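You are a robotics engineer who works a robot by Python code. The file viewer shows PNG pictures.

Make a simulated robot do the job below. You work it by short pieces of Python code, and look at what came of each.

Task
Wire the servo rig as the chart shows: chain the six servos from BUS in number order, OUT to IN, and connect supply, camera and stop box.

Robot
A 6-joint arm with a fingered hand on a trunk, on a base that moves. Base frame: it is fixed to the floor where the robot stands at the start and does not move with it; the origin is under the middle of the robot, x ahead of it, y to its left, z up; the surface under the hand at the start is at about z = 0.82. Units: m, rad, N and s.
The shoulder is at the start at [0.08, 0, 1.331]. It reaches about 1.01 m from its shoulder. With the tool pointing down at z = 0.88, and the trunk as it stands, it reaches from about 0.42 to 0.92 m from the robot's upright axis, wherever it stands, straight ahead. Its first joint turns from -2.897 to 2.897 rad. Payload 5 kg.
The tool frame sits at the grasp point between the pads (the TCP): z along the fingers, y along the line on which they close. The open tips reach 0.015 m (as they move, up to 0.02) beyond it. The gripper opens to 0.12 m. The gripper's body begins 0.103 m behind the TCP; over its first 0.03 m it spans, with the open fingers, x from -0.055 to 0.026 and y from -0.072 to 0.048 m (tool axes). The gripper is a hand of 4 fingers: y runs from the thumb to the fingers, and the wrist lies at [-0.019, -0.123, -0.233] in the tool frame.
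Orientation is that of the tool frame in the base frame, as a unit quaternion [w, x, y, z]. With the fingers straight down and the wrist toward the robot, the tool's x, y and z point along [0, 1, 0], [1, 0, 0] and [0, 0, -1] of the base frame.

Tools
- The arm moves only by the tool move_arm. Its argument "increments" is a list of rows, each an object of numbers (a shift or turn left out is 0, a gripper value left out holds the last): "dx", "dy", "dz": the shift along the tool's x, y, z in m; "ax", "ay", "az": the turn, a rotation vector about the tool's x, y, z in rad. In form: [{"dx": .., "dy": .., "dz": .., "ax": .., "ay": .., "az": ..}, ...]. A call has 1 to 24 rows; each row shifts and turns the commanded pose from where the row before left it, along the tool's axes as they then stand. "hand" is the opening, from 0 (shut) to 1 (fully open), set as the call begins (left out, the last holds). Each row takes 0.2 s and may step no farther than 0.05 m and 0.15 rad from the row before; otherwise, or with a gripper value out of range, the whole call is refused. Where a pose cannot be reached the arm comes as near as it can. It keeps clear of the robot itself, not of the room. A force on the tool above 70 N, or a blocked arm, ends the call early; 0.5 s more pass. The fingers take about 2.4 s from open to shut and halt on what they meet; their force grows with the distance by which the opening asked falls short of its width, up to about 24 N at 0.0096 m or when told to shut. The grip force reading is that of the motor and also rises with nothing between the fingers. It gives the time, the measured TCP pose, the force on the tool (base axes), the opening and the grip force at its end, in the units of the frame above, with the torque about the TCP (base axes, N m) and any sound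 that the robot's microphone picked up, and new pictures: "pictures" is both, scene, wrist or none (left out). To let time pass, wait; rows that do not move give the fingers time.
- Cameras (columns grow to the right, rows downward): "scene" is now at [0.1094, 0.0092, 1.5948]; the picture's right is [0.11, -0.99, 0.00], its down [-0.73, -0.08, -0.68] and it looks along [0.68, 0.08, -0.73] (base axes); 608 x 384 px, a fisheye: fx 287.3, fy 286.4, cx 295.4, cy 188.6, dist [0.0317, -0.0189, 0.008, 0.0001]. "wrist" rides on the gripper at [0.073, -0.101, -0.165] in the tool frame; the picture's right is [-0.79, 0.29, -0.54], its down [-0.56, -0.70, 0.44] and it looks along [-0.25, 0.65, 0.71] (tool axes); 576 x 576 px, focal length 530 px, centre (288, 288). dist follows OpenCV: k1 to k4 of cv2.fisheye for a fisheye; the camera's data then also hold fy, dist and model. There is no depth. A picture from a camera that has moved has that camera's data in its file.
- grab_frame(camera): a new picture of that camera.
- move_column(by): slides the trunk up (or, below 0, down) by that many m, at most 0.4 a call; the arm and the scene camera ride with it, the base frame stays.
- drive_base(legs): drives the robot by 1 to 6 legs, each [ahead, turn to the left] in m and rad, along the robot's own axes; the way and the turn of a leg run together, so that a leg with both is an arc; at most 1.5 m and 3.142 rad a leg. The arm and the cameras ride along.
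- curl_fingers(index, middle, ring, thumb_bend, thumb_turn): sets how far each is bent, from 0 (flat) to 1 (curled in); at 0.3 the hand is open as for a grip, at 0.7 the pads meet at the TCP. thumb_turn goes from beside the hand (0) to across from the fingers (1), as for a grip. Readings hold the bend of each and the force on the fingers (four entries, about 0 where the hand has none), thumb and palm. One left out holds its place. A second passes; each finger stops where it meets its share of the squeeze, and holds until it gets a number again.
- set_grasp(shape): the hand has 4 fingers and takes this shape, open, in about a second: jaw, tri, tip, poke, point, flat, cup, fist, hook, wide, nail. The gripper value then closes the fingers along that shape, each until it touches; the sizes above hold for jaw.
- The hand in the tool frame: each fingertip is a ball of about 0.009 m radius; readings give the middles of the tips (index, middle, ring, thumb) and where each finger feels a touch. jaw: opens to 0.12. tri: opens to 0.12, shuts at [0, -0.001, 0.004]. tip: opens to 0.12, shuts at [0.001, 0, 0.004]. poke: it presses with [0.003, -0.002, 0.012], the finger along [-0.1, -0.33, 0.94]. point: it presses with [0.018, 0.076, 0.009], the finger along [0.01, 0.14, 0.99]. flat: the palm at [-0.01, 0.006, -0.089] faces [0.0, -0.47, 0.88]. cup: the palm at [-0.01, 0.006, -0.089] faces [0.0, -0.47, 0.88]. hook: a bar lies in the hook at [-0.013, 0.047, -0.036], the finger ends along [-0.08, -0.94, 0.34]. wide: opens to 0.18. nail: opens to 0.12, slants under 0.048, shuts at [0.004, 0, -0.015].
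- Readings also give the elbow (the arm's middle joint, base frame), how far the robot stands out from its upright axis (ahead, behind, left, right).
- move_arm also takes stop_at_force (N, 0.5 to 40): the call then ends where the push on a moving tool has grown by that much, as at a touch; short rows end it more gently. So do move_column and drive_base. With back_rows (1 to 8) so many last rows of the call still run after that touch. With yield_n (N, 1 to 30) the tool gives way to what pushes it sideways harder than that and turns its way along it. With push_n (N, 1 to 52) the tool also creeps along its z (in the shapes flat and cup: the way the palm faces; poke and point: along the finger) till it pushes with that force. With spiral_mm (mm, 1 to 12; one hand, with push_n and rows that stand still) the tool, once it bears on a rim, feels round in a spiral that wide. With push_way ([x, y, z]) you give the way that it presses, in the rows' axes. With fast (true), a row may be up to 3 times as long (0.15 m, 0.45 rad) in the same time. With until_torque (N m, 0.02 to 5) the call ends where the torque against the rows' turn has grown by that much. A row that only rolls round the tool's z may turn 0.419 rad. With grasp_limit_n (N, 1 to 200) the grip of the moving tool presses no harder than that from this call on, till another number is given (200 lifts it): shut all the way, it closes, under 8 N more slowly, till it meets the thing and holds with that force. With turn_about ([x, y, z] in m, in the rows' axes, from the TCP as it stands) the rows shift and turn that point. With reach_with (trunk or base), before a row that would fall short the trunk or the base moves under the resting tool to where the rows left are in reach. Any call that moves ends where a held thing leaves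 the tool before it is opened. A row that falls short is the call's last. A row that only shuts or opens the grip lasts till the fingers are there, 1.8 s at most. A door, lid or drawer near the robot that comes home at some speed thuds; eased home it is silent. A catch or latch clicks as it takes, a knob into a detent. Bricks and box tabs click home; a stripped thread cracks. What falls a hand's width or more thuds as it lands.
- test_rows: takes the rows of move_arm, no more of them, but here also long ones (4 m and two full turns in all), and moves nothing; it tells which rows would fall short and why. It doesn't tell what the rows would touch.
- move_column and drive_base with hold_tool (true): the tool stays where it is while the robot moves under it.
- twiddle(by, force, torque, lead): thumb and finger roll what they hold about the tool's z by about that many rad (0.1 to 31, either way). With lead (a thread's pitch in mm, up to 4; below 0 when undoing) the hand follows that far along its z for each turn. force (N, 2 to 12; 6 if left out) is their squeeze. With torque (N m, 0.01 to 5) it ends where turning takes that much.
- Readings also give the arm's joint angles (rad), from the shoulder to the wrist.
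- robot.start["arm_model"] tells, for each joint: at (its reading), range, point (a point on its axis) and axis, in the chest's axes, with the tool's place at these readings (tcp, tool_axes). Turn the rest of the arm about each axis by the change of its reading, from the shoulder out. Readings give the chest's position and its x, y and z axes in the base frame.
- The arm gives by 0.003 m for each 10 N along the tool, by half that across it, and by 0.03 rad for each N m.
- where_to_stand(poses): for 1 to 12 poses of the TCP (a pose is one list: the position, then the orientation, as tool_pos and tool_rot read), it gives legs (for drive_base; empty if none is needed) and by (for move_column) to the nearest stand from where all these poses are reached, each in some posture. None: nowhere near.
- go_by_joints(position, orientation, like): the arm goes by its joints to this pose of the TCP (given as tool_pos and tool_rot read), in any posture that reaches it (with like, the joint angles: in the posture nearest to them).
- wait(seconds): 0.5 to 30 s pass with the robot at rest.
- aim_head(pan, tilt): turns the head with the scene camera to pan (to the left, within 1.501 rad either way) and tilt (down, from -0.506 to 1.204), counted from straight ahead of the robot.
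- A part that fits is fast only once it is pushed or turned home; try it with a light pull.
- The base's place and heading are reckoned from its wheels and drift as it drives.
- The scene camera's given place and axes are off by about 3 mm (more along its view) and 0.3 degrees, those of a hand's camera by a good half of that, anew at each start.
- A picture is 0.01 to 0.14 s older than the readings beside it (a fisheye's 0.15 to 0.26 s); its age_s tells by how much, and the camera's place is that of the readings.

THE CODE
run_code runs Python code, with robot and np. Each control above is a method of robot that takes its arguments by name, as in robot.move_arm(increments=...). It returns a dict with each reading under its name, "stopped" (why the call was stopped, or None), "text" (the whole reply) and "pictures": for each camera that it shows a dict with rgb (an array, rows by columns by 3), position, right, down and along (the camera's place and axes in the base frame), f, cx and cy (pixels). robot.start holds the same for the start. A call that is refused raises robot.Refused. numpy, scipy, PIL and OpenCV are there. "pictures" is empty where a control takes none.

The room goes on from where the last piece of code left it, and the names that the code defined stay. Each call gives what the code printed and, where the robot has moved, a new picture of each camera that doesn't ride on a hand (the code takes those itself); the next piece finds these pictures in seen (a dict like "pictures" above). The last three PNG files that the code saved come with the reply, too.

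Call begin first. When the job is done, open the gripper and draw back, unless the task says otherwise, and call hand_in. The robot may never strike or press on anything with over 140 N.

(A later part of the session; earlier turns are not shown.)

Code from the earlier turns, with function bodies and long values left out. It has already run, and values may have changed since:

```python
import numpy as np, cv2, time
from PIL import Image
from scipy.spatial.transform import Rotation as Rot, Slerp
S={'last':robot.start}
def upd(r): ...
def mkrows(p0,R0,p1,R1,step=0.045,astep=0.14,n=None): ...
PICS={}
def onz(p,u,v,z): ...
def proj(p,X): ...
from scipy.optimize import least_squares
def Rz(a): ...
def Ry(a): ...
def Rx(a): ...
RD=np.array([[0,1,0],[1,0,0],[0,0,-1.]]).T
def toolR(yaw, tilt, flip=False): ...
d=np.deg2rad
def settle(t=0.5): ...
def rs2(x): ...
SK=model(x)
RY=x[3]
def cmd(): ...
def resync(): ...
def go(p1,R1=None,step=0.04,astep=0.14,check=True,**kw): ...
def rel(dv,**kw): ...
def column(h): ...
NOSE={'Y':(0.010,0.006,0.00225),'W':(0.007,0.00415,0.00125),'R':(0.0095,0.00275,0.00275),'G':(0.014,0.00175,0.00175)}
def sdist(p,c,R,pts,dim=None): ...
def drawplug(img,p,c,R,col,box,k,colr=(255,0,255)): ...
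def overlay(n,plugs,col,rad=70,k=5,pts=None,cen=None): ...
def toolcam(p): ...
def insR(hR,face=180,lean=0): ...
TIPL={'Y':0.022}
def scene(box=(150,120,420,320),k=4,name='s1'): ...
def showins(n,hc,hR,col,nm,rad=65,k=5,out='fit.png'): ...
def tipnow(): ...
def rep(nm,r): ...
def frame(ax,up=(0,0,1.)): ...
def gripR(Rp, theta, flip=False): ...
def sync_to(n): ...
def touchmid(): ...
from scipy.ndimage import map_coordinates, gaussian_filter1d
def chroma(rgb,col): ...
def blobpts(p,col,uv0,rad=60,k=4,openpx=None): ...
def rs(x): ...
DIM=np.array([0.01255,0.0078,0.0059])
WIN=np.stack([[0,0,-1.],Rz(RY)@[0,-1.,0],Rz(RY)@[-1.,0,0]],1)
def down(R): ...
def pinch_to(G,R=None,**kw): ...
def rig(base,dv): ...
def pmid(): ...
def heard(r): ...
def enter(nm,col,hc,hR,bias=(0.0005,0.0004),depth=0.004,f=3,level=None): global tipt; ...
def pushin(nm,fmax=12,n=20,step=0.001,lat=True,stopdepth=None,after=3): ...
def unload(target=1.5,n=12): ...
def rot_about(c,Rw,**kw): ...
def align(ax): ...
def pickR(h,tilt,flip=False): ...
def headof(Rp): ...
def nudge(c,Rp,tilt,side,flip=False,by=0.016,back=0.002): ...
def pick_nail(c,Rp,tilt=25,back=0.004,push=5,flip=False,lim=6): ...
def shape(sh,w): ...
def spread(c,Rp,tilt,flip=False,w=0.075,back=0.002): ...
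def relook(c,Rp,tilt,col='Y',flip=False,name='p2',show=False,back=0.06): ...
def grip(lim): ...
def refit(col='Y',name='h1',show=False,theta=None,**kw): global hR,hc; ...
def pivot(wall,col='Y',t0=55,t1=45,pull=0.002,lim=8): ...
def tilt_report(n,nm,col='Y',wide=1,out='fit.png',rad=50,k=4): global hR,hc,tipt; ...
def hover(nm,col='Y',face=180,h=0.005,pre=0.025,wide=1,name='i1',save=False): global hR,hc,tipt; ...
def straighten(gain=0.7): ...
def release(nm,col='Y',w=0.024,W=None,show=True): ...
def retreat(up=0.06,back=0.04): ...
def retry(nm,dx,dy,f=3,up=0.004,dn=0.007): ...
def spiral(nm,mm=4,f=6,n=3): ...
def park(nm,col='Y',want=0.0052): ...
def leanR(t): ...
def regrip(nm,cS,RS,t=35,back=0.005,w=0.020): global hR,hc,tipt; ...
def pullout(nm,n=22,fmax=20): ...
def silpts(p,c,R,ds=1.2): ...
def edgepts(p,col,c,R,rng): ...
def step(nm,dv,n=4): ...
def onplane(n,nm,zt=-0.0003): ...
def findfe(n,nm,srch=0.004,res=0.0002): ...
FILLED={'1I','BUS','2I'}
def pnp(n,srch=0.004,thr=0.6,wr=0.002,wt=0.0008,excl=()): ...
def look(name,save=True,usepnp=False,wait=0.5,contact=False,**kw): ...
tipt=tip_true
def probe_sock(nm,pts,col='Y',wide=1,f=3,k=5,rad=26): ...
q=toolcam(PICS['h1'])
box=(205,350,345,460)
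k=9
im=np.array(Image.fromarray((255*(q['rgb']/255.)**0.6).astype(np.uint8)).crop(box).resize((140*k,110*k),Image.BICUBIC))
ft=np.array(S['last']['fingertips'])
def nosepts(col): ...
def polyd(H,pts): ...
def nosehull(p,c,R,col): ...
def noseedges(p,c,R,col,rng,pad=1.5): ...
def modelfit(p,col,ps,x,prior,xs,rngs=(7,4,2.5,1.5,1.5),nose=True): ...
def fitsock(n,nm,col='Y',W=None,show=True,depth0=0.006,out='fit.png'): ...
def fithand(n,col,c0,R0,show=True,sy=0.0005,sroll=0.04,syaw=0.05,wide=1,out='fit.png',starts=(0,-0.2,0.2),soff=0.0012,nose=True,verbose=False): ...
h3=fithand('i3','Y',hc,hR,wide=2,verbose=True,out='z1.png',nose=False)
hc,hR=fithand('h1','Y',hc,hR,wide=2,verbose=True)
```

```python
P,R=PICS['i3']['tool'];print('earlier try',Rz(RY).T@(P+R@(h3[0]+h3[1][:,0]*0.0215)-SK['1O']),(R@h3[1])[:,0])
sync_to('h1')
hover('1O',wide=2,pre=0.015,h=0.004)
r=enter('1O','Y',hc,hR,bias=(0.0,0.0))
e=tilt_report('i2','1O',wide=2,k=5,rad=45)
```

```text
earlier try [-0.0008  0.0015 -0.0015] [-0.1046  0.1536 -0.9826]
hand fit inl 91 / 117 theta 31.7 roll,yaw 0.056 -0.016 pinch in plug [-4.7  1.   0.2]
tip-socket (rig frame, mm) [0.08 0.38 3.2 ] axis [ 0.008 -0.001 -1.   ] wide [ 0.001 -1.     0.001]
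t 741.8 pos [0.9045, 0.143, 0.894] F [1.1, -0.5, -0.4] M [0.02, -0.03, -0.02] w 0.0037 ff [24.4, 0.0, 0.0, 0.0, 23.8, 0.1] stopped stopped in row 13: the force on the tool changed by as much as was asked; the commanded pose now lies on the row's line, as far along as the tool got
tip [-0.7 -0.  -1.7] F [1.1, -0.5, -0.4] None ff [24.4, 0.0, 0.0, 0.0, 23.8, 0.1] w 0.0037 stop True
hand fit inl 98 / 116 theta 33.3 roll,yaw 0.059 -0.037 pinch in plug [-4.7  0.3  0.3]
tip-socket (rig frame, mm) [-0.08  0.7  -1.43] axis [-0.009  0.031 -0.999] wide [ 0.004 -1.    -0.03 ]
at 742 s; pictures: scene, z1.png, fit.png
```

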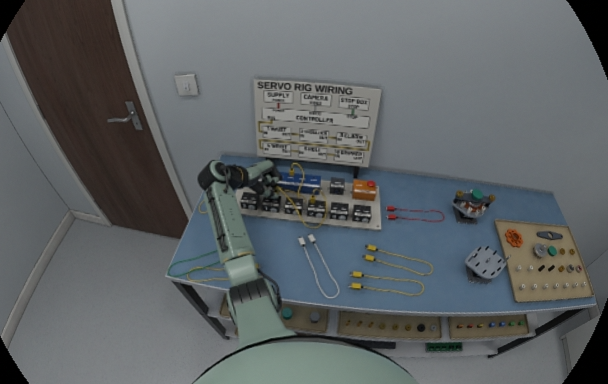

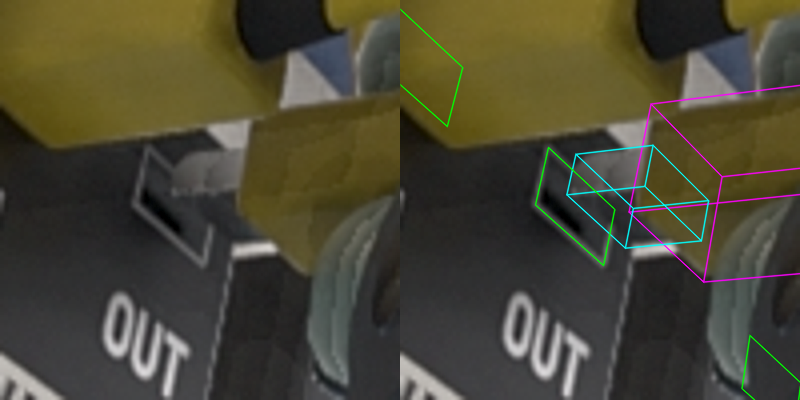

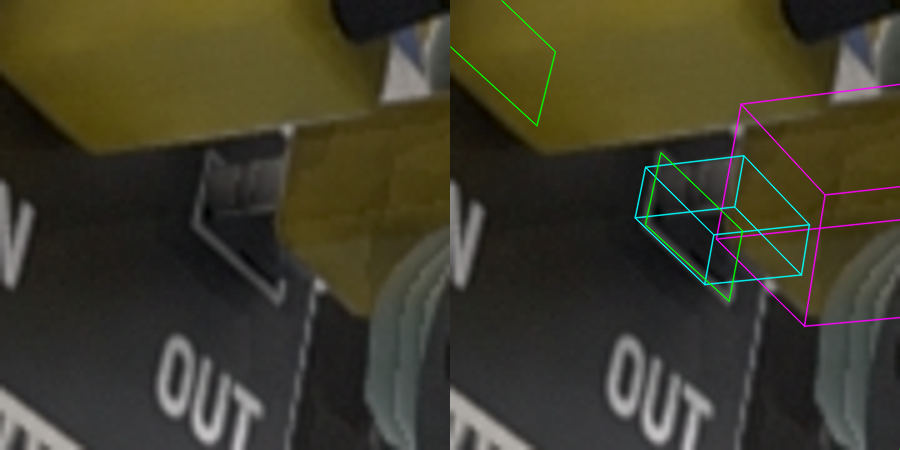

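```python
sync_to('i2');straighten(0.5);ok=pushin('1O',fmax=12.5,after=5)
if ok: cS,RS,dep=release('1O',w=0.021)
else: e=tilt_report('i2','1O',wide=2,k=5,rad=45)
```

```text
-2.1:(1.4 0.2 1.5) | -2.6:(0.5 0.2 2.7) | -2.8:(0.5 -0.7 3.8) | -2.8:(0.5 -0.6 3.7) | -3.3:(0.5 -1.0 5.7) | -4.0:(0.3 -0.3 5.9) | -4.1:(1.5 -0.8 7.0) | -4.5:(0.9 0.2 7.4) | -5.7:(0.6 -0.2 9.2) | -5.8:(-0.1 -0.8 8.7) | -6.1:(-0.8 0.1 10.3) | -6.1:(0.3 0.6 11.6) | -6.5:(-0.7 0.4 13.4)
ff [23.8, 0.1, 0.0, 0.0, 25.3, 0.0] stopped None snap False
hand fit inl 54 / 77 theta 29.9 roll,yaw -0.033 0.011 pinch in plug [-4.1  0.8  0.1]
tip-socket (rig frame, mm) [ 1.96  0.31 -4.91] axis [ 0.04  -0.039 -0.998] wide [-0.09  -0.995  0.033]
at 755 s; pictures: scene, fit.png
```

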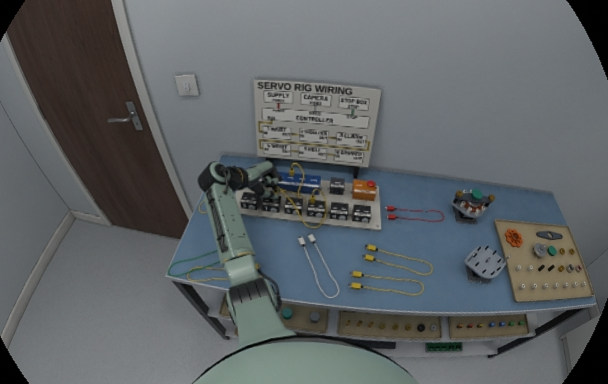

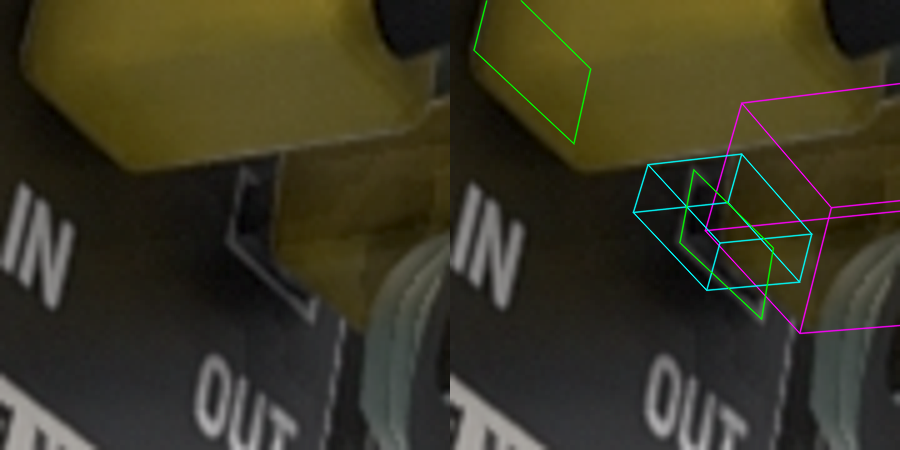

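```python
rot_about(SK['1O'],Rz(0.05),astep=0.02,free=False);r=settle();print(r['mean force'],heard(r),(tipnow()-SK['1O'])*1e3)
ok=pushin('1O',fmax=17,after=4,n=10)
if ok: cS,RS,dep=release('1O',w=0.021)
else: e=tilt_report('i2','1O',wide=2,k=5,rad=45)
```

```text
t 755.8 pos [0.9062, 0.1463, 0.889] F [-1.2, -0.7, 13.1] M [-0.06, -0.01, -0.13] w 0.004 ff [23.9, 0.1, 0.0, 0.1, 25.8, 0.0] stopped None
[-1.77, -0.34, 11.7] [] [ 2.2447  1.9291 -5.665 ]
-6.0:(-1.4 -1.1 13.1) | -6.0:(-1.4 -0.5 13.4) | -6.9:(-0.6 -0.1 14.1) | -7.4:(-1.3 -1.2 12.5)heard: snap | -7.7:(-0.2 -0.7 13.1) | -7.9:(-2.2 -1.1 15.2) | -9.6:(-0.3 -2.0 16.3) | -9.6:(-0.2 -2.1 16.8)
ff [24.2, 0.0, 0.0, 0.1, 25.0, 0.0] stopped None snap True
t 764.6 pos [0.9052, 0.1439, 0.8855] F [1.1, -0.2, 12.0] M [0.0, -0.1, -0.03] w 0.0037 ff [25.0, 0.1, 0.0, 0.0, 24.7, 0.0] stopped None
t 765.5 pos [0.9049, 0.1435, 0.8876] F [0.8, -0.3, 8.4] M [0.02, -0.08, -0.04] w 0.0037 ff [25.3, 0.0, 0.0, 0.0, 24.6, 0.1] stopped None
in socket 1O depth mm 8.7 axis [-0.007  0.008 -1.   ] inl 42 71
at 772 s; pictures: scene, fit.png
```

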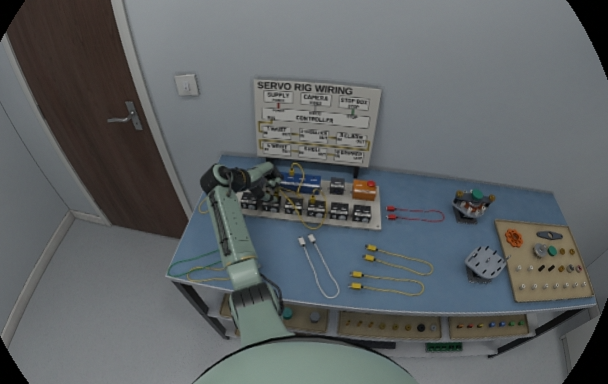

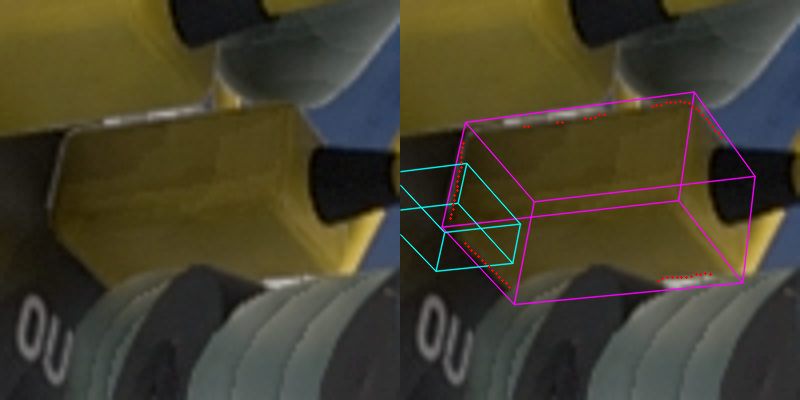

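```python
FILLED|={'1O'}
def retreat_up():
    rel([0,0.006,0.03],step=0.008);rel([0,0.02,0.07],step=0.02)
retreat_up()
go([0.80,0.10,1.04],RD,step=0.03);look('v1',usepnp=True)
go([0.78,-0.22,1.04],RD);scene(box=(160,140,420,310),k=5)
```

```text
at 779 s; pictures: scene, v1.png, s1.png
```

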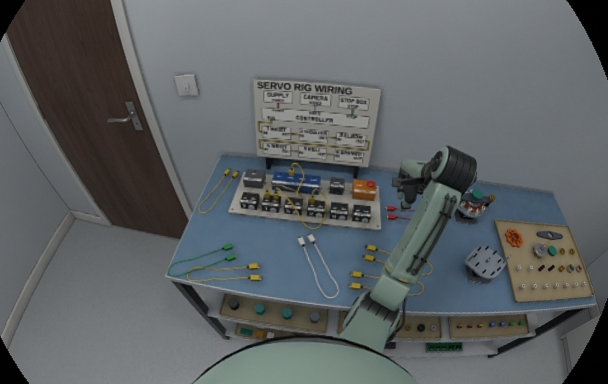

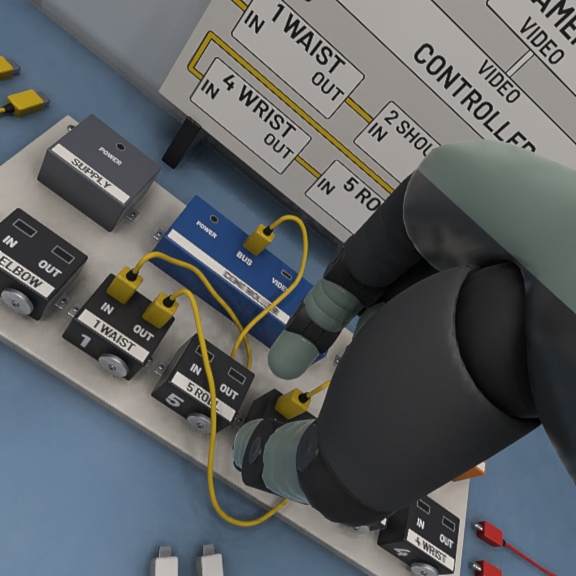

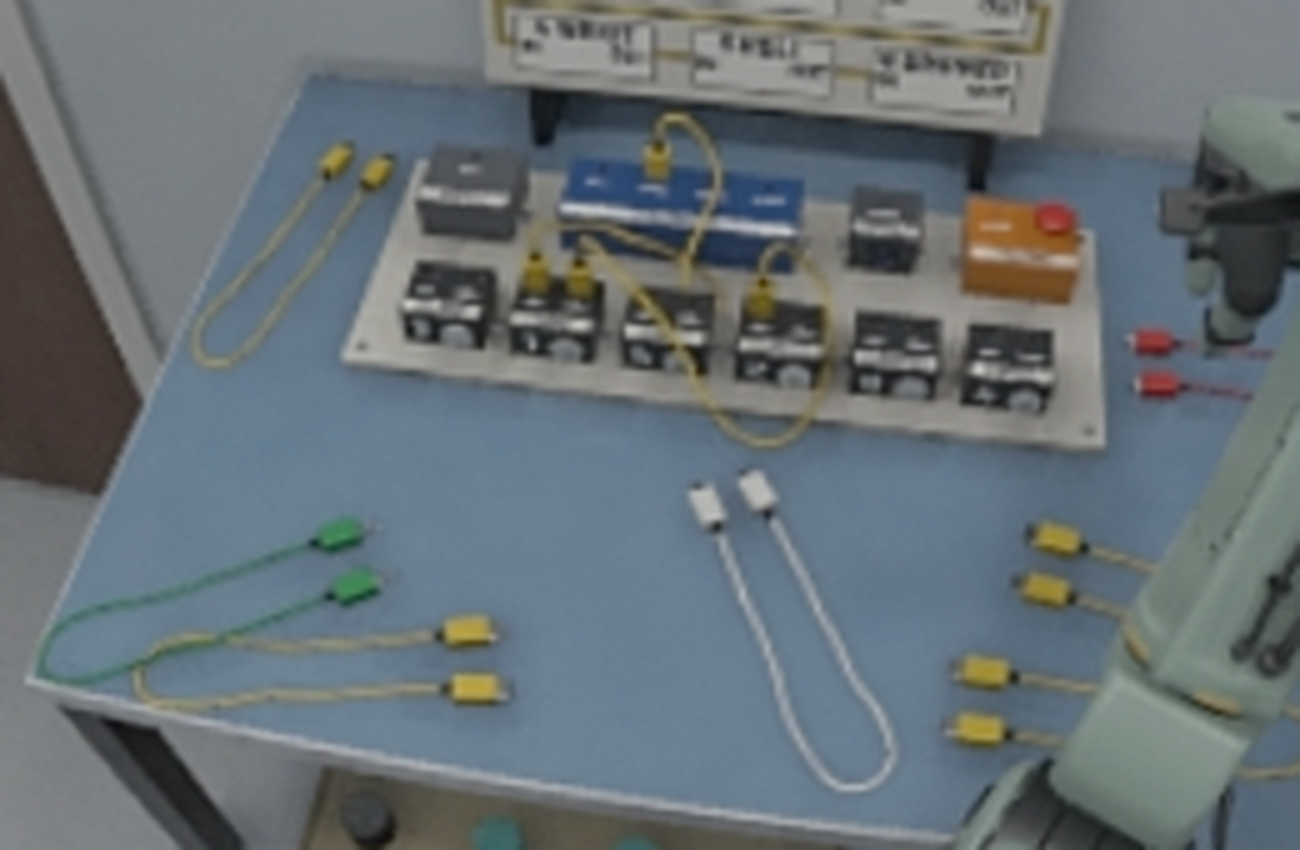

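```python
def fitflat(n,col,xy,head,z=0.8262,side=False,show=True,rad=70):
    p=PICS[n];c=np.r_[xy[:2],z];pts,cen=blobpts(p,col,proj(p,c)[0],rad=rad,openpx=0.0055*530/np.linalg.norm(c-p['position']))
    c=onz(p,*cen,z);Rs=Rx(np.pi/2) if side else np.eye(3)
    ps=lambda x:(np.r_[x[:2],z],Rz(x[2])@Rs)
    res=[modelfit(p,col,ps,np.r_[c[:2],head+dh],lambda x:np.zeros(0),[1e-3,1e-3,0.05]) for dh in (0,-0.35,0.35)]
    x,pts,cost,ninl=min(res,key=lambda t:t[2]);c,R=ps(x)
    print('flat',c,round(np.rad2deg(x[2]),1),'inl',ninl,len(pts))
    if show: Image.fromarray(overlay(n,[(c,R)],col,pts=np.repeat(pts,2,0),rad=55,k=4)).save('fit.png')
    return c,R,pts
shape('nail',0.026)
go([0.76,-0.23,0.93],toolR(d(81),d(25)))
cA,RA=relook(np.array([0.76,-0.177,0.8262]),Rz(d(81)),25)
spread(cA,RA,20)
cA,RA=relook(cA,RA,25,show=True)
```

```text
flat [ 0.7604 -0.1785  0.8262] 76.5 inl 175 200
spread [0.1, 0.1, 0.1, 0.0, 0.0, 0.0] [-0.2, 0.7, -0.5]
flat [ 0.7602 -0.1783  0.8262] 76.3 inl 185 207
at 805 s; pictures: scene, p2.png, fit.png
```

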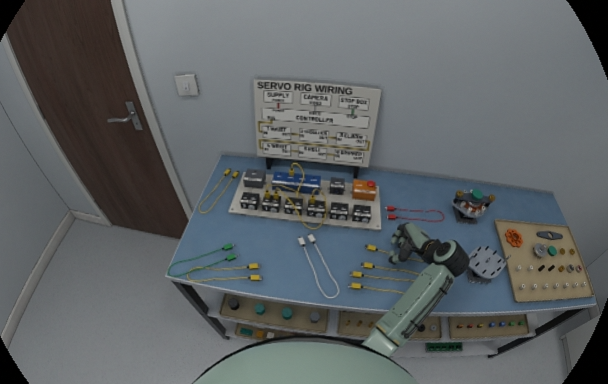

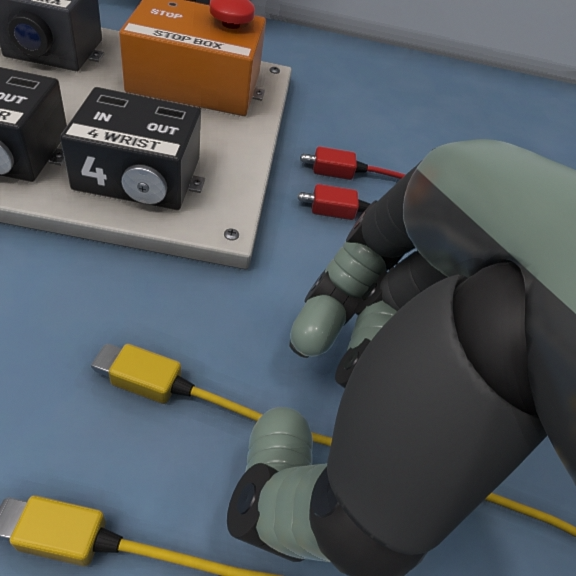

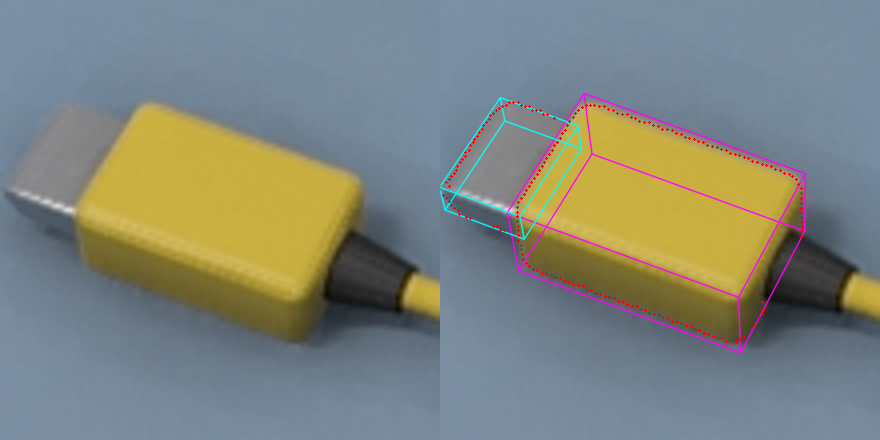

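```python
def held(): 
    ff=S['last']['finger forces'];
    if ff[0]<1 or ff[4]<1: raise RuntimeError('lost the plug')
def lift_and_lay(x=0.765,y0=0.36,yend=0.0):
    G=cmd()[0]+cmd()[1]@S['pc']
    pinch_to([G[0],G[1],0.95],step=0.02);column(1.55);held()
    pinch_to([0.75,G[1]*0.8,1.15],toolR(d(90),d(20)),step=0.02,astep=0.08)
    pinch_to([0.75,G[1]*0.8,1.33],step=0.012);settle(1.5);held()
    pinch_to([x,y0+0.01,1.33],step=0.012);settle(3);held()
    for (y,z) in [(y0,1.26),(y0-0.06,1.23),(y0-0.14,1.19),(y0-0.23,1.13),(y0-0.31,1.06),(yend,1.0)]: pinch_to([x,y,z],step=0.012)
    held();column(1.331)
hc,hR=pick_nail(cA,RA,25,back=0.005);S['off']=0.0035
refit()
lift_and_lay()
refit(show=True);scene(box=(160,140,420,310),k=4)
```

```text
t 809.3 pos [0.76, -0.1795, 0.8138] F [-0.1, 0.1, 0.5] M [0.01, 0.01, 0.02] w 0.0271 ff [0.1, 0.0, 0.0, 0.0, 0.3, 0.0] stopped stopped in row 12: the force on the tool changed by as much as was asked; the commanded pose now lies on the row's line, as far along as the tool got
touch at [-1.   0.3 -0.5] [None, None, None, [-0.0034, -0.0256, -0.0073]]
closed [-0.3 -0.1 -0.4] 0.0121 [6.5, 0.1, 0.1, 0.0, 8.4, 0.0]
lifted 0.0095 [10.0, 0.0, 0.1, 0.0, 10.0, 0.1] [[0.0029, 0.0067, -0.0123], None, None, [0.0024, -0.0104, -0.0138]]
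hand fit inl 136 / 190 theta 70.4 roll,yaw 0.02 -0.042 pinch in plug [-4.3 -0.5  2.8]
Traceback (most recent call last):
  File "code102", line 15, in <module>
    lift_and_lay()
    ~~~~~~~~~~~~^^
  File "code102", line 9, in lift_and_lay
    pinch_to([0.75,G[1]*0.8,1.33],step=0.012);settle(1.5);held()
    ~~~~~~~~^^^^^^^^^^^^^^^^^^^^^^^^^^^^^^^^^
  File "code43", line 4, in pinch_to
    return go(np.array(G)-R@S['pc'],R,**kw)
  File "code18", line 42, in go
    if not ok: raise RuntimeError('path fails at %.2f %s'%(m,q))
               ^^^^^^^^^^^^^^^^^^^^^^^^^^^^^^^^^^^^^^^^^^^^^^^^^
RuntimeError: path fails at 0.70 [ 0.564   0.5047  0.      2.0639  0.6628 -2.0071  0.0124]
at 823 s; pictures: scene
```

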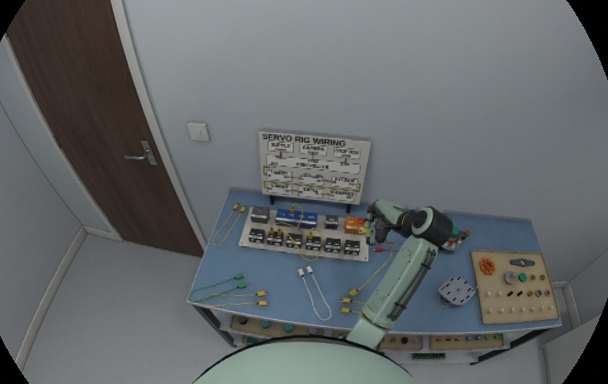

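```python
RH=Ry(-0.45)@toolR(d(90),d(20))
def carry_lay(ys,x=0.765,y0=0.36,yend=0.0,RH=RH,Rend=None):
    pinch_to([0.75,ys,1.33],RH,step=0.012,astep=0.05);settle(1.5);held()
    pinch_to([x,y0+0.01,1.33],step=0.012);settle(3);held()
    pinch_to([x,y0,1.27],toolR(d(90),d(20)) if Rend is None else Rend,step=0.008,astep=0.04);settle(1.5)
    for (y,z) in [(y0-0.06,1.23),(y0-0.14,1.19),(y0-0.23,1.13),(y0-0.31,1.06),(yend,1.0)]: pinch_to([x,y,z],step=0.012)
    held();column(1.331)
carry_lay(-0.14)
refit(show=True);scene(box=(160,140,420,310),k=4)
```

```text
hand fit inl 138 / 187 theta 71.2 roll,yaw 0.036 -0.018 pinch in plug [-4.2 -0.5  2.4]
at 862 s; pictures: scene, fit.png, s1.png
```

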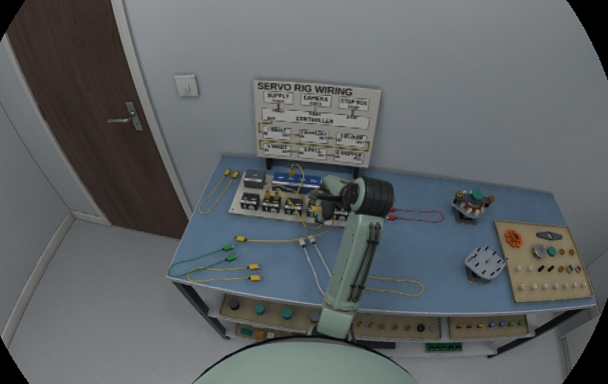

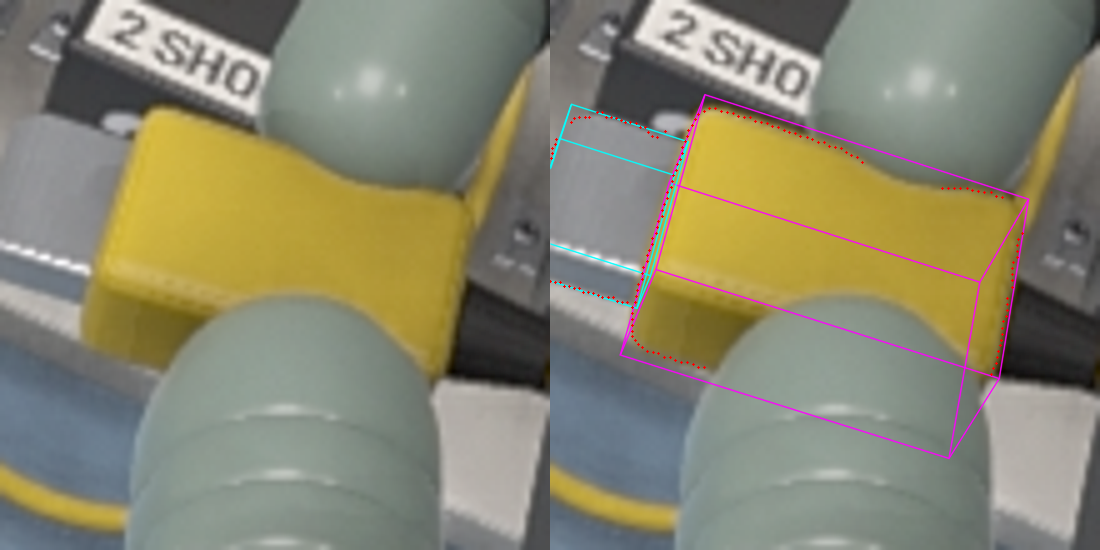

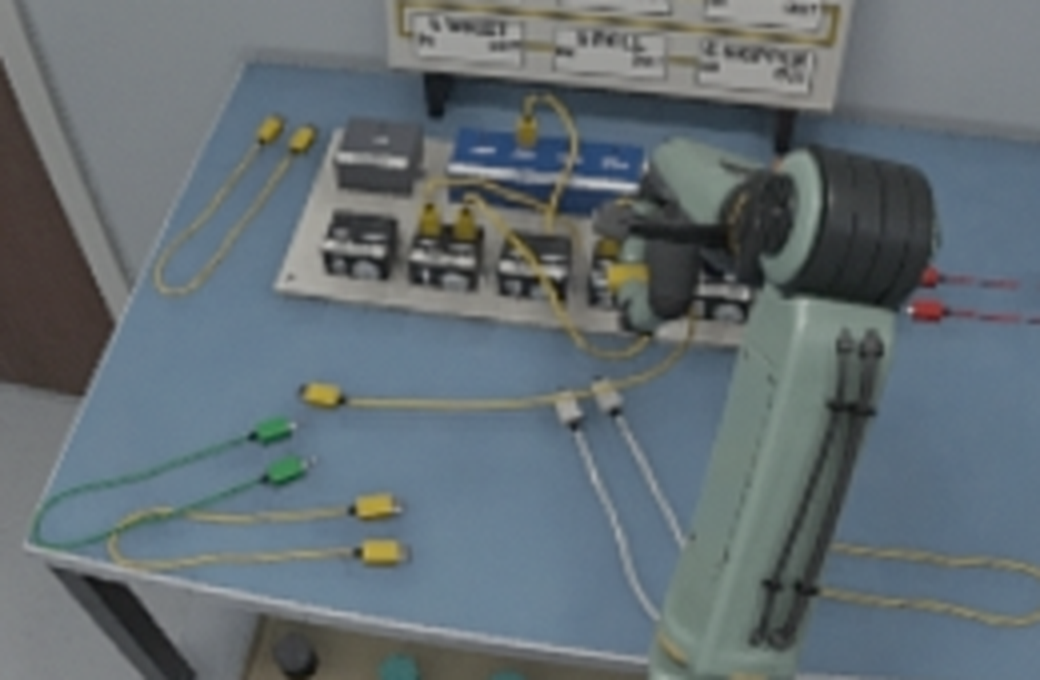

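```python
def approach_rig(y,z=0.99): pinch_to([0.84,y,z],toolR(d(-40),d(25),True),step=0.02,astep=0.1)
def feed(nm,col='Y',wide=1,pre=0.025,bias=(0,0),face=180):
    hover(nm,col,face=face,wide=wide,pre=pre,h=0.004)
    r=enter(nm,col,hc,hR,bias=bias,level=face)
    e=tilt_report('i2',nm,col,wide=wide,k=5,rad=42);sync_to('i2');return e
approach_rig(-0.08)
pivot(rig(SK['6O'],[0.011,0.0,0]))
e=feed('6O')
```

```text
hand fit inl 100 / 145 theta 71.2 roll,yaw 0.01 -0.018 pinch in plug [-4.3  0.2  3.1]
pull [1.7, -0.14, 0.26] [4.9, 0.0, 0.0, 0.0, 5.2, 0.0]
turn [1.05, -0.33, -0.27] [4.9, 0.0, 0.1, 0.0, 4.9, 0.1]
hand fit inl 120 / 159 theta 53.1 roll,yaw 0.006 -0.017 pinch in plug [-4.2  0.4  3.4]
hand fit inl 148 / 177 theta 53.8 roll,yaw 0.006 -0.037 pinch in plug [-4.1 -0.3  2.8]
tip-socket (rig frame, mm) [-0.48 -0.28  5.33] axis [-0.013 -0.017 -1.   ] wide [-0.004 -1.     0.018]
t 888.4 pos [0.9041, -0.0831, 0.8839] F [-0.1, 0.3, 2.7] M [-0.05, 0.01, 0.0] w 0.0071 ff [16.2, 0.1, 0.0, 0.0, 16.5, 0.1] stopped stopped in row 12: the force on the tool changed by as much as was asked; the commanded pose now lies on the row's line, as far along as the tool got
tip [-0.   0.1 -2.7] F [-0.1, 0.3, 2.7] None ff [16.2, 0.1, 0.0, 0.0, 16.5, 0.1] w 0.0071 stop True
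hand fit inl 114 / 139 theta 53.3 roll,yaw 0.024 -0.048 pinch in plug [-3.8  0.2  2.3]
tip-socket (rig frame, mm) [-0.7  -0.   -1.79] axis [ 0.007 -0.011 -1.   ] wide [-0.016 -1.     0.011]
at 889 s; pictures: scene, z1.png, fit.png
```

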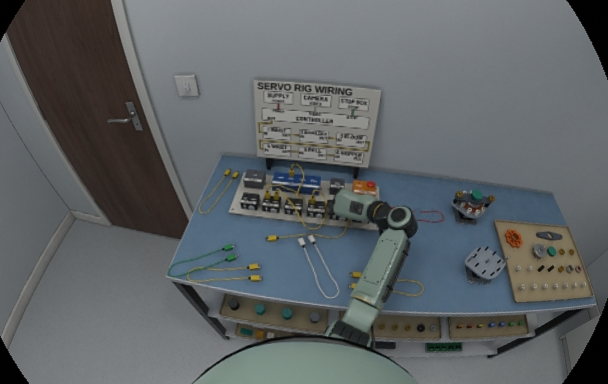

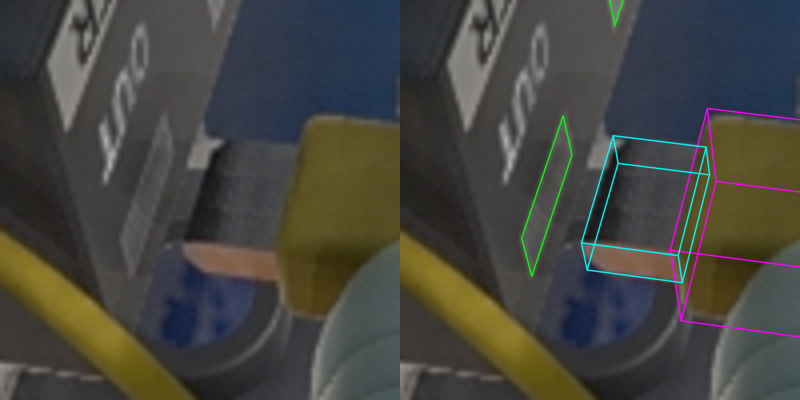

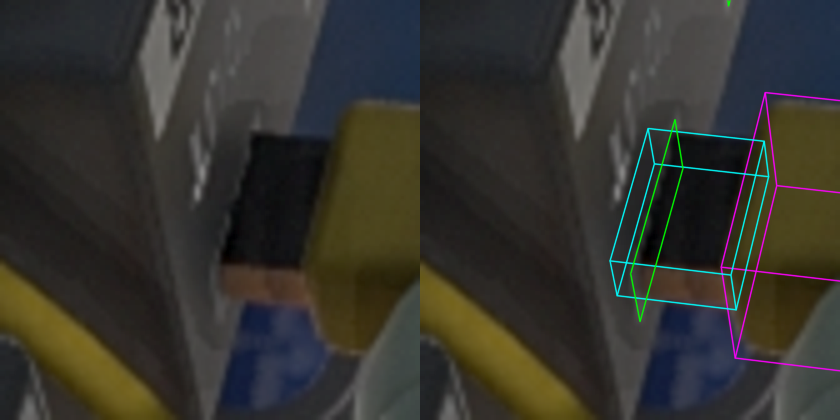

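```python
straighten(0.5)
pushin('6O',fmax=6.5,n=10)
unload()
r=step('6O',[0,0,0.001]);r=step('6O',[0,0,0.001])
look('i3',contact=True,usepnp=True,save=False);cS,RS,dep=fitsock('i3','6O',depth0=0.004)
```

```text
-2.8:(-0.3 -0.1 2.5) | -3.3:(-1.1 -0.4 2.9) | -3.7:(0.2 -0.1 4.4) | -3.9:(-0.9 -0.3 4.5) | -4.4:(-0.6 -0.2 5.4) | -4.5:(-1.1 0.1 7.0)
ff [22.8, 0.0, 0.0, 0.1, 22.6, 0.0] stopped None snap False
[ 1.  -1.9 -3.6] [-0.35, -0.88, -1.92] []
[ 1.3 -2.3 -3.6] [-0.83, -1.13, -3.15] []
in socket 6O depth mm 3.7 axis [-0.014  0.037 -0.999] inl 94 115
at 902 s; pictures: scene, fit.png
```

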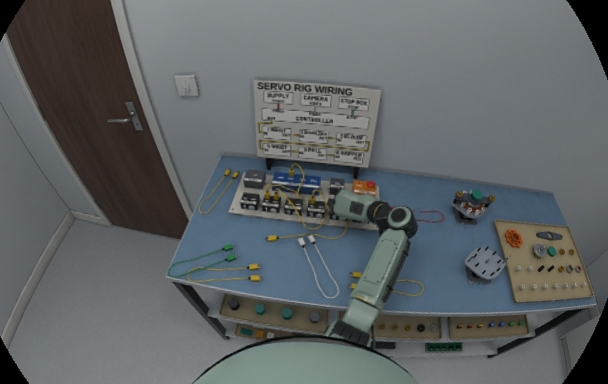

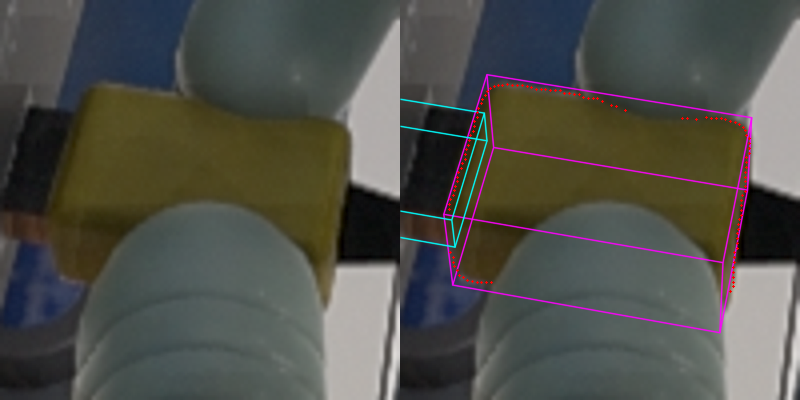

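```python
pushin('6O',fmax=6.5,n=10)
cS,RS,dep=release('6O',show=False)
def to_lean(nm):
    retreat(up=0.09);shape('tip',0.024)
    go(rig(SK[nm],[-0.03,0.05,0.14]),leanR(30),step=0.025,astep=0.1)
    go(rig(SK[nm],[-0.01,0.045,0.075]),leanR(35),step=0.02)
    look('g1',usepnp=True);sync_to('g1');return fitsock('g1',nm,depth0=0.004,show=False)
cS,RS,dep=to_lean('6O')
```

```text
-3.6:(-0.8 -0.9 -0.9) | -3.6:(-0.2 0.4 0.3) | -4.1:(-0.1 0.6 2.2) | -5.5:(0.0 0.5 2.4) | -5.4:(0.3 0.1 4.8) | -5.0:(-0.9 0.4 6.2) | -5.5:(-0.6 0.8 7.7)
ff [22.5, 0.1, 0.0, 0.0, 22.1, 0.0] stopped None snap False
in socket 6O depth mm 8.8 axis [-0.006  0.021 -1.   ] inl 42 44
in socket 6O depth mm 4.3 axis [-0.016  0.041 -0.999] inl 79 88
at 927 s; pictures: scene, g1.png
```

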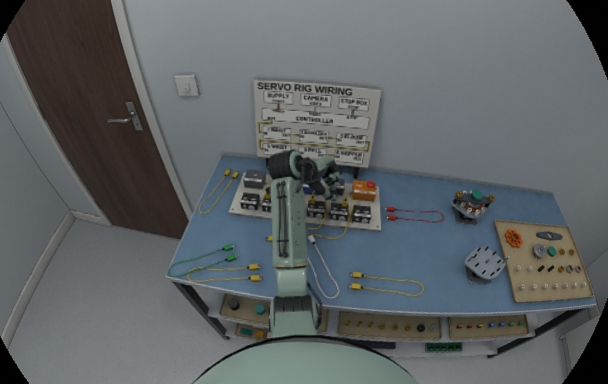

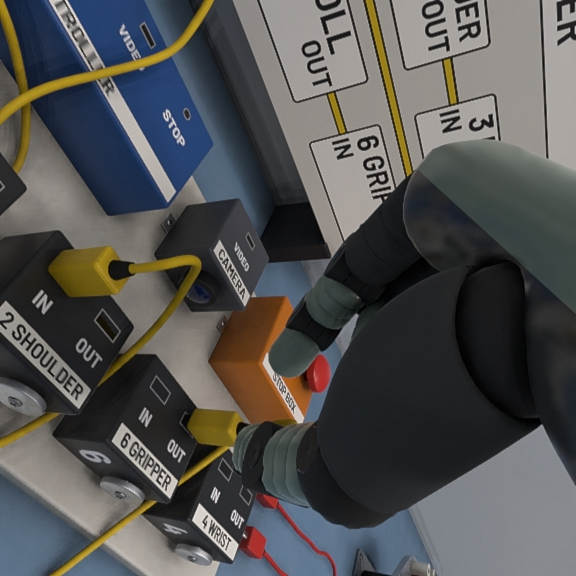

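```python
_fs1=fitsock
def fitsock(n,nm,col='Y',W=None,show=True,depth0=0.006,out='fit.png'):
    p=PICS[n];W=WIN if W is None else W;cr,cd=p['right'],p['down']
    def ps(x):
        R=Rot.from_rotvec([x[1],x[2],0]).as_matrix()@W;return SK[nm]+R[:,0]*(x[0]-TIPL[col])+x[3]*cr+x[4]*cd,R
    res=[modelfit(p,col,ps,np.r_[d0,0,0,0,0],lambda x:np.r_[x[1:3]/0.05,x[3:]/0.0002,(x[0]-d0)/0.006],[1e-3,.03,.03,1e-3,1e-3],nose=False) for d0 in np.arange(0.003,NOSE[col][0]+0.001,0.002)]
    x,pts,cost,ninl=min(res,key=lambda t:t[2])
    c,R=ps(x);print('in socket',nm,'depth mm',round(x[0]*1e3,1),'axis',np.round(R[:,0],3),'inl',ninl,len(pts))
    if show: Image.fromarray(overlay(n,[(c,R)],col,rad=50,k=4,pts=np.repeat(pts,2,0))).save(out)
    return c,R,x[0]
PAXT=np.array([0.06,1,0.05]);PAXT/=np.linalg.norm(PAXT)
if regrip('6O',cS,RS):
    S['off']=0.0
    pullout('6O')
    rel([0,0,0.01])
    refit(wide=2,show=True)
```

```text
in socket 6O depth mm 4.0 axis [-0.008  0.015 -1.   ] inl 85 102
t 934.4 pos [0.8948, -0.0851, 0.8908] F [-0.9, 2.6, 0.1] M [0.1, 0.02, 0.01] w 0.0065 ff [23.9, 0.0, 0.0, 0.0, 24.3, 0.0] stopped None
[[0.0018, 0.0122, 0.0049], [-0.0116, -0.0031, -0.0691], [-0.0327, -0.0061, -0.0771], [-0.0032, -0.0127, 0.0032]] [[0.0016, 0.0076, 0.0034], None, None, [-0.0023, -0.0054, 0.004]]
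-3.6:(-0.3 0.1 -0.1) | -0.9:(-0.2 -0.1 -0.1) | 0.9:(-0.1 0.2 -0.1) | -0.1:(0.4 0.0 0.0) | 3.0:(0.1 -0.0 -0.1)
ff [22.4, 0.0, 0.0, 0.0, 22.5, 0.0] None
hand fit inl 91 / 113 theta 30.7 roll,yaw -0.077 0.081 pinch in plug [-3.   0.4  0.1]
at 940 s; pictures: scene, z1.png, fit.png
```

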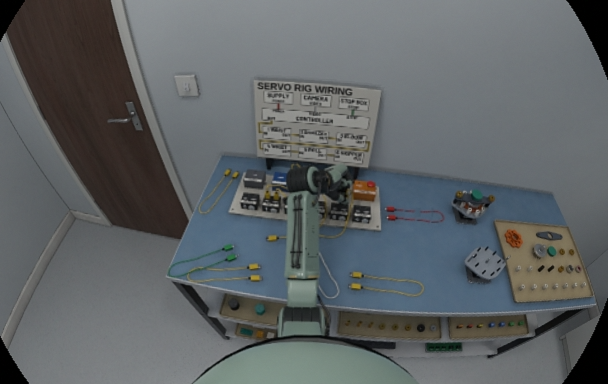

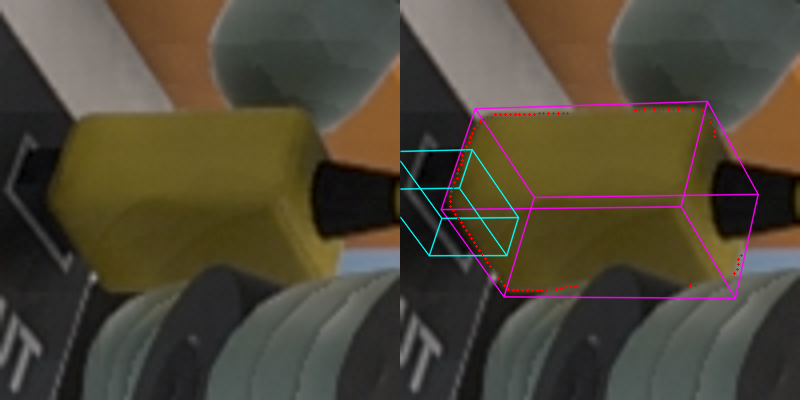

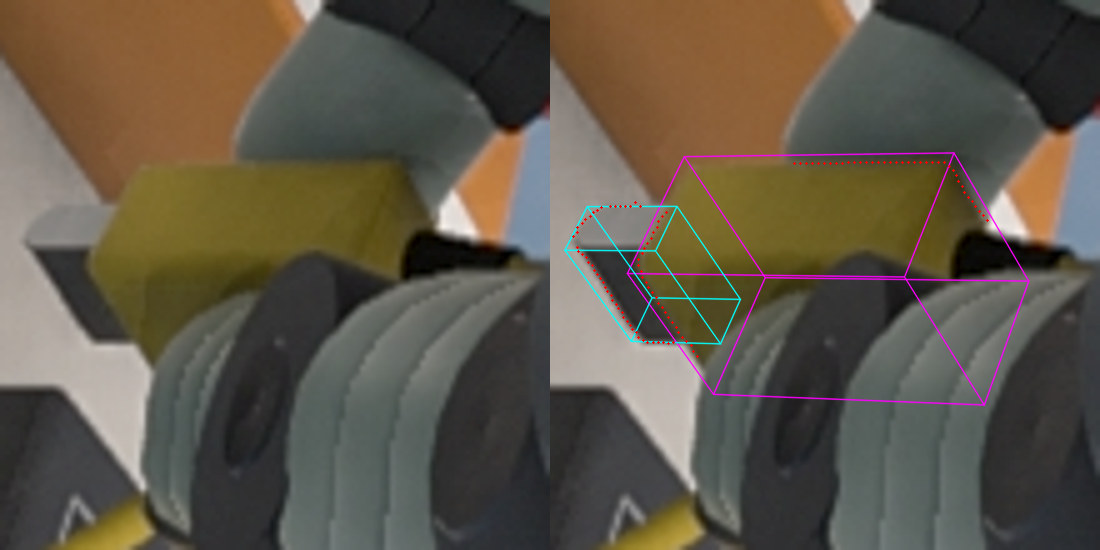

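```python
Ri=insR(hR);tipt=hc+hR[:,0]*TIPL['Y']
go(rig(SK['6O'],[0.04,0.0,0.02])-Ri@tipt,Ri,step=0.01,astep=0.05)
look('v1',usepnp=True)
go(rig(SK['2O'],[0.04,-0.005,0.012])-Ri@tipt,Ri,step=0.01)
look('v2',usepnp=True)
go(rig(SK['2O'],[0.0,0.0,0.008])-Ri@tipt,Ri,step=0.006,quiet=False)
look('v3',usepnp=True);
```

```text
t 946.6 pos [0.898, -0.0098, 0.903] F [-0.3, -0.9, -0.1] M [-0.02, 0.01, 0.0] w 0.0051 ff [23.2, 0.1, 0.1, 0.0, 23.1, 0.1] stopped None
at 947 s; pictures: scene, v1.png, v2.png, v3.png
```

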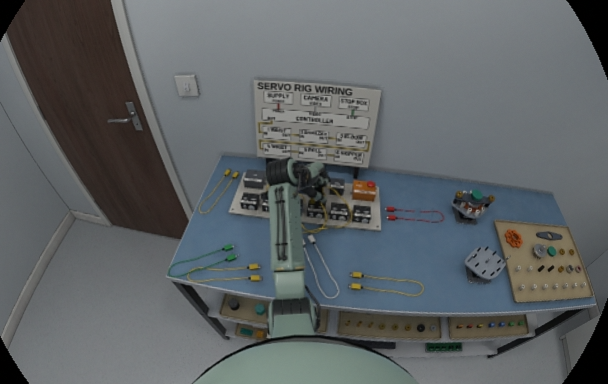

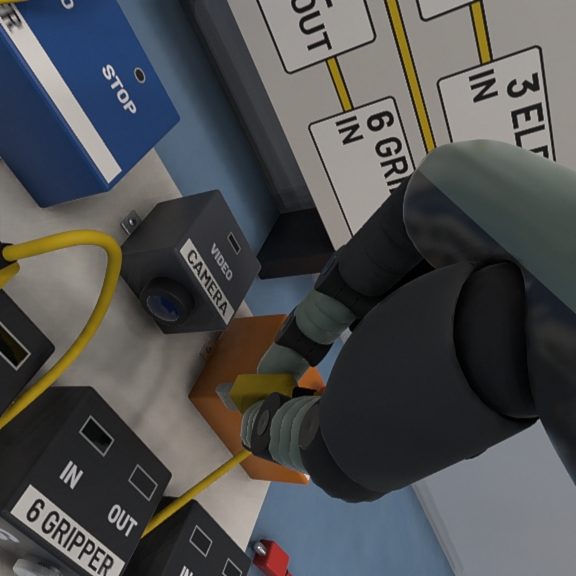

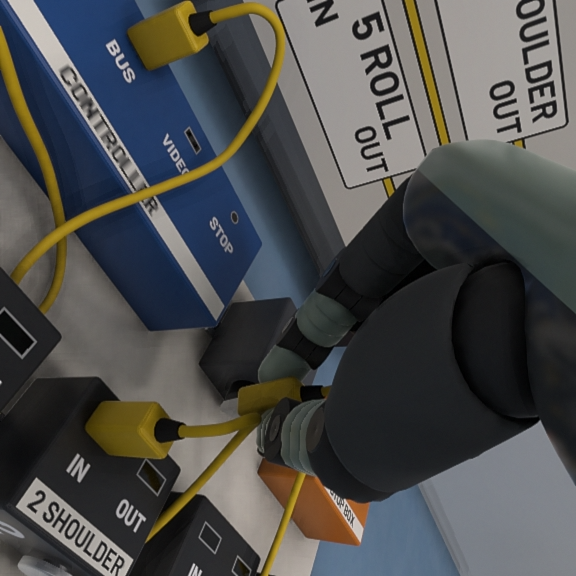

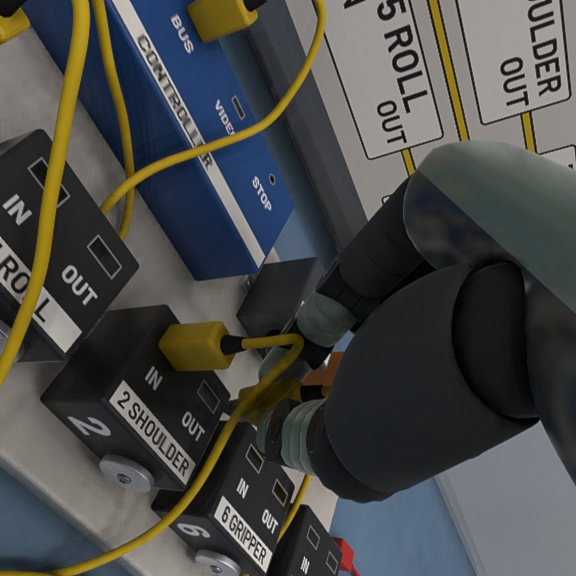

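```python
sync_to('v3');print(S['last']['fingertips'],S['last']['touch'])
h3=fithand('v3','Y',hc,hR,wide=2,verbose=True,out='z1.png')
showins('v3',*h3,'Y','2O',rad=50,k=5);
```

```text
[[0.0027, 0.0111, 0.0052], [-0.0116, -0.0031, -0.0691], [-0.0327, -0.0045, -0.078], [-0.0061, -0.0117, 0.003]] [[0.0016, 0.0058, 0.0035], None, None, [-0.0043, -0.0055, 0.0027]]
[(np.float64(-11.0), 45, 20.2), (np.float64(-11.0), 44, 20.3), (np.float64(-10.9), 44, 20.4), (np.float64(-10.9), 45, 20.5), (np.float64(-10.8), 44, 20.1), (np.float64(-10.4), 44, 20.5), (np.float64(-10.4), 43, 20.4), (np.float64(-7.9), 39, 27.9), (np.float64(-4.2), 20, 48.2)]
hand fit inl 45 / 58 theta 20.2 roll,yaw 0.025 -0.049 pinch in plug [-4.7  0.   0. ]
tip-socket (rig frame, mm) [-3.2  -7.63  9.31] axis [-0.12  -0.183 -0.976] wide [ 0.116 -0.978  0.175]
at 947 s; pictures: z1.png, fit.png
```

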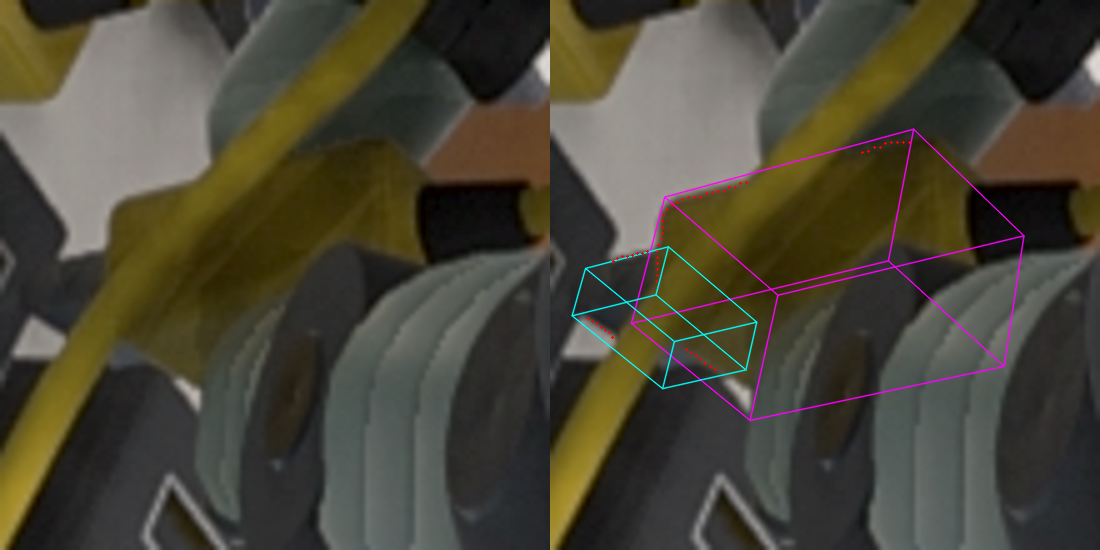

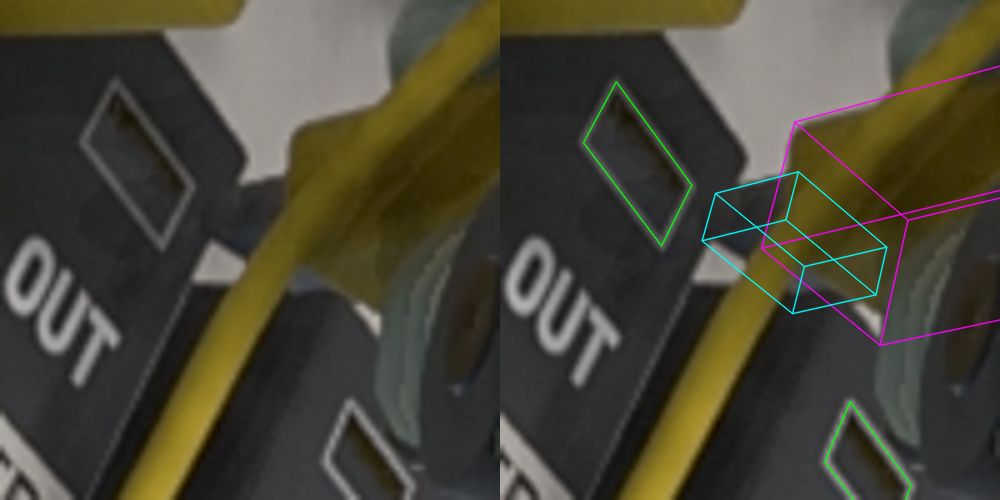

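```python
rel(Rz(RY)@[0.03,-0.025,0.008],step=0.006)
r=settle();print(r['fingertips'],r['touch'],r['finger forces'])
r=grip(22);print(r['fingertips'],r['touch'],r['finger forces'])
def paxnow(n=3):
    a=[]
    for k in range(n):
        r=upd(robot.move_arm(increments=[{'dz':0.0003*(-1)**k}]));ft=np.array(r['fingertips']);v=ft[0]-ft[3];a.append(v/np.linalg.norm(v))
    if n%2: upd(robot.move_arm(increments=[{'dz':-0.0003}]))
    return np.mean(a,0)
S['pax']=paxnow();print(S['pax'])
look('h1',usepnp=True,save=False);sync_to('h1')
hc,hR=fithand('h1','Y',*h3,wide=2,sroll=0.15,syaw=0.12,verbose=True)
```

```text
[[0.0027, 0.0111, 0.0052], [-0.0116, -0.0031, -0.0691], [-0.0327, -0.0045, -0.078], [-0.0047, -0.0112, 0.0036]] [[0.0009, 0.0062, 0.004], None, None, [-0.0036, -0.0054, 0.0029]] [23.7, 0.0, 0.0, 0.1, 23.7, 0.0]
[[0.0053, 0.0112, 0.0046], [-0.0116, -0.0031, -0.0691], [-0.0327, -0.0045, -0.078], [-0.0047, -0.0112, 0.0036]] [[0.004, 0.0057, 0.0043], None, None, [-0.002, -0.0041, 0.0032]] [21.8, 0.0, 0.0, 0.0, 21.7, 0.1]
[0.4159 0.9053 0.0794]
[(np.float64(-33.0), 124, 29.2), (np.float64(-33.0), 124, 29.2), (np.float64(-32.9), 124, 29.2), (np.float64(-32.9), 123, 29.2), (np.float64(-32.9), 123, 29.2), (np.float64(-32.9), 121, 29.2), (np.float64(-32.8), 123, 29.1), (np.float64(-32.8), 122, 29.2), (np.float64(-32.8), 121, 29.3)]
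hand fit inl 124 / 135 theta 29.2 roll,yaw -0.188 0.148 pinch in plug [-3.1  0.6  0.2]
at 953 s; pictures: scene, fit.png
```

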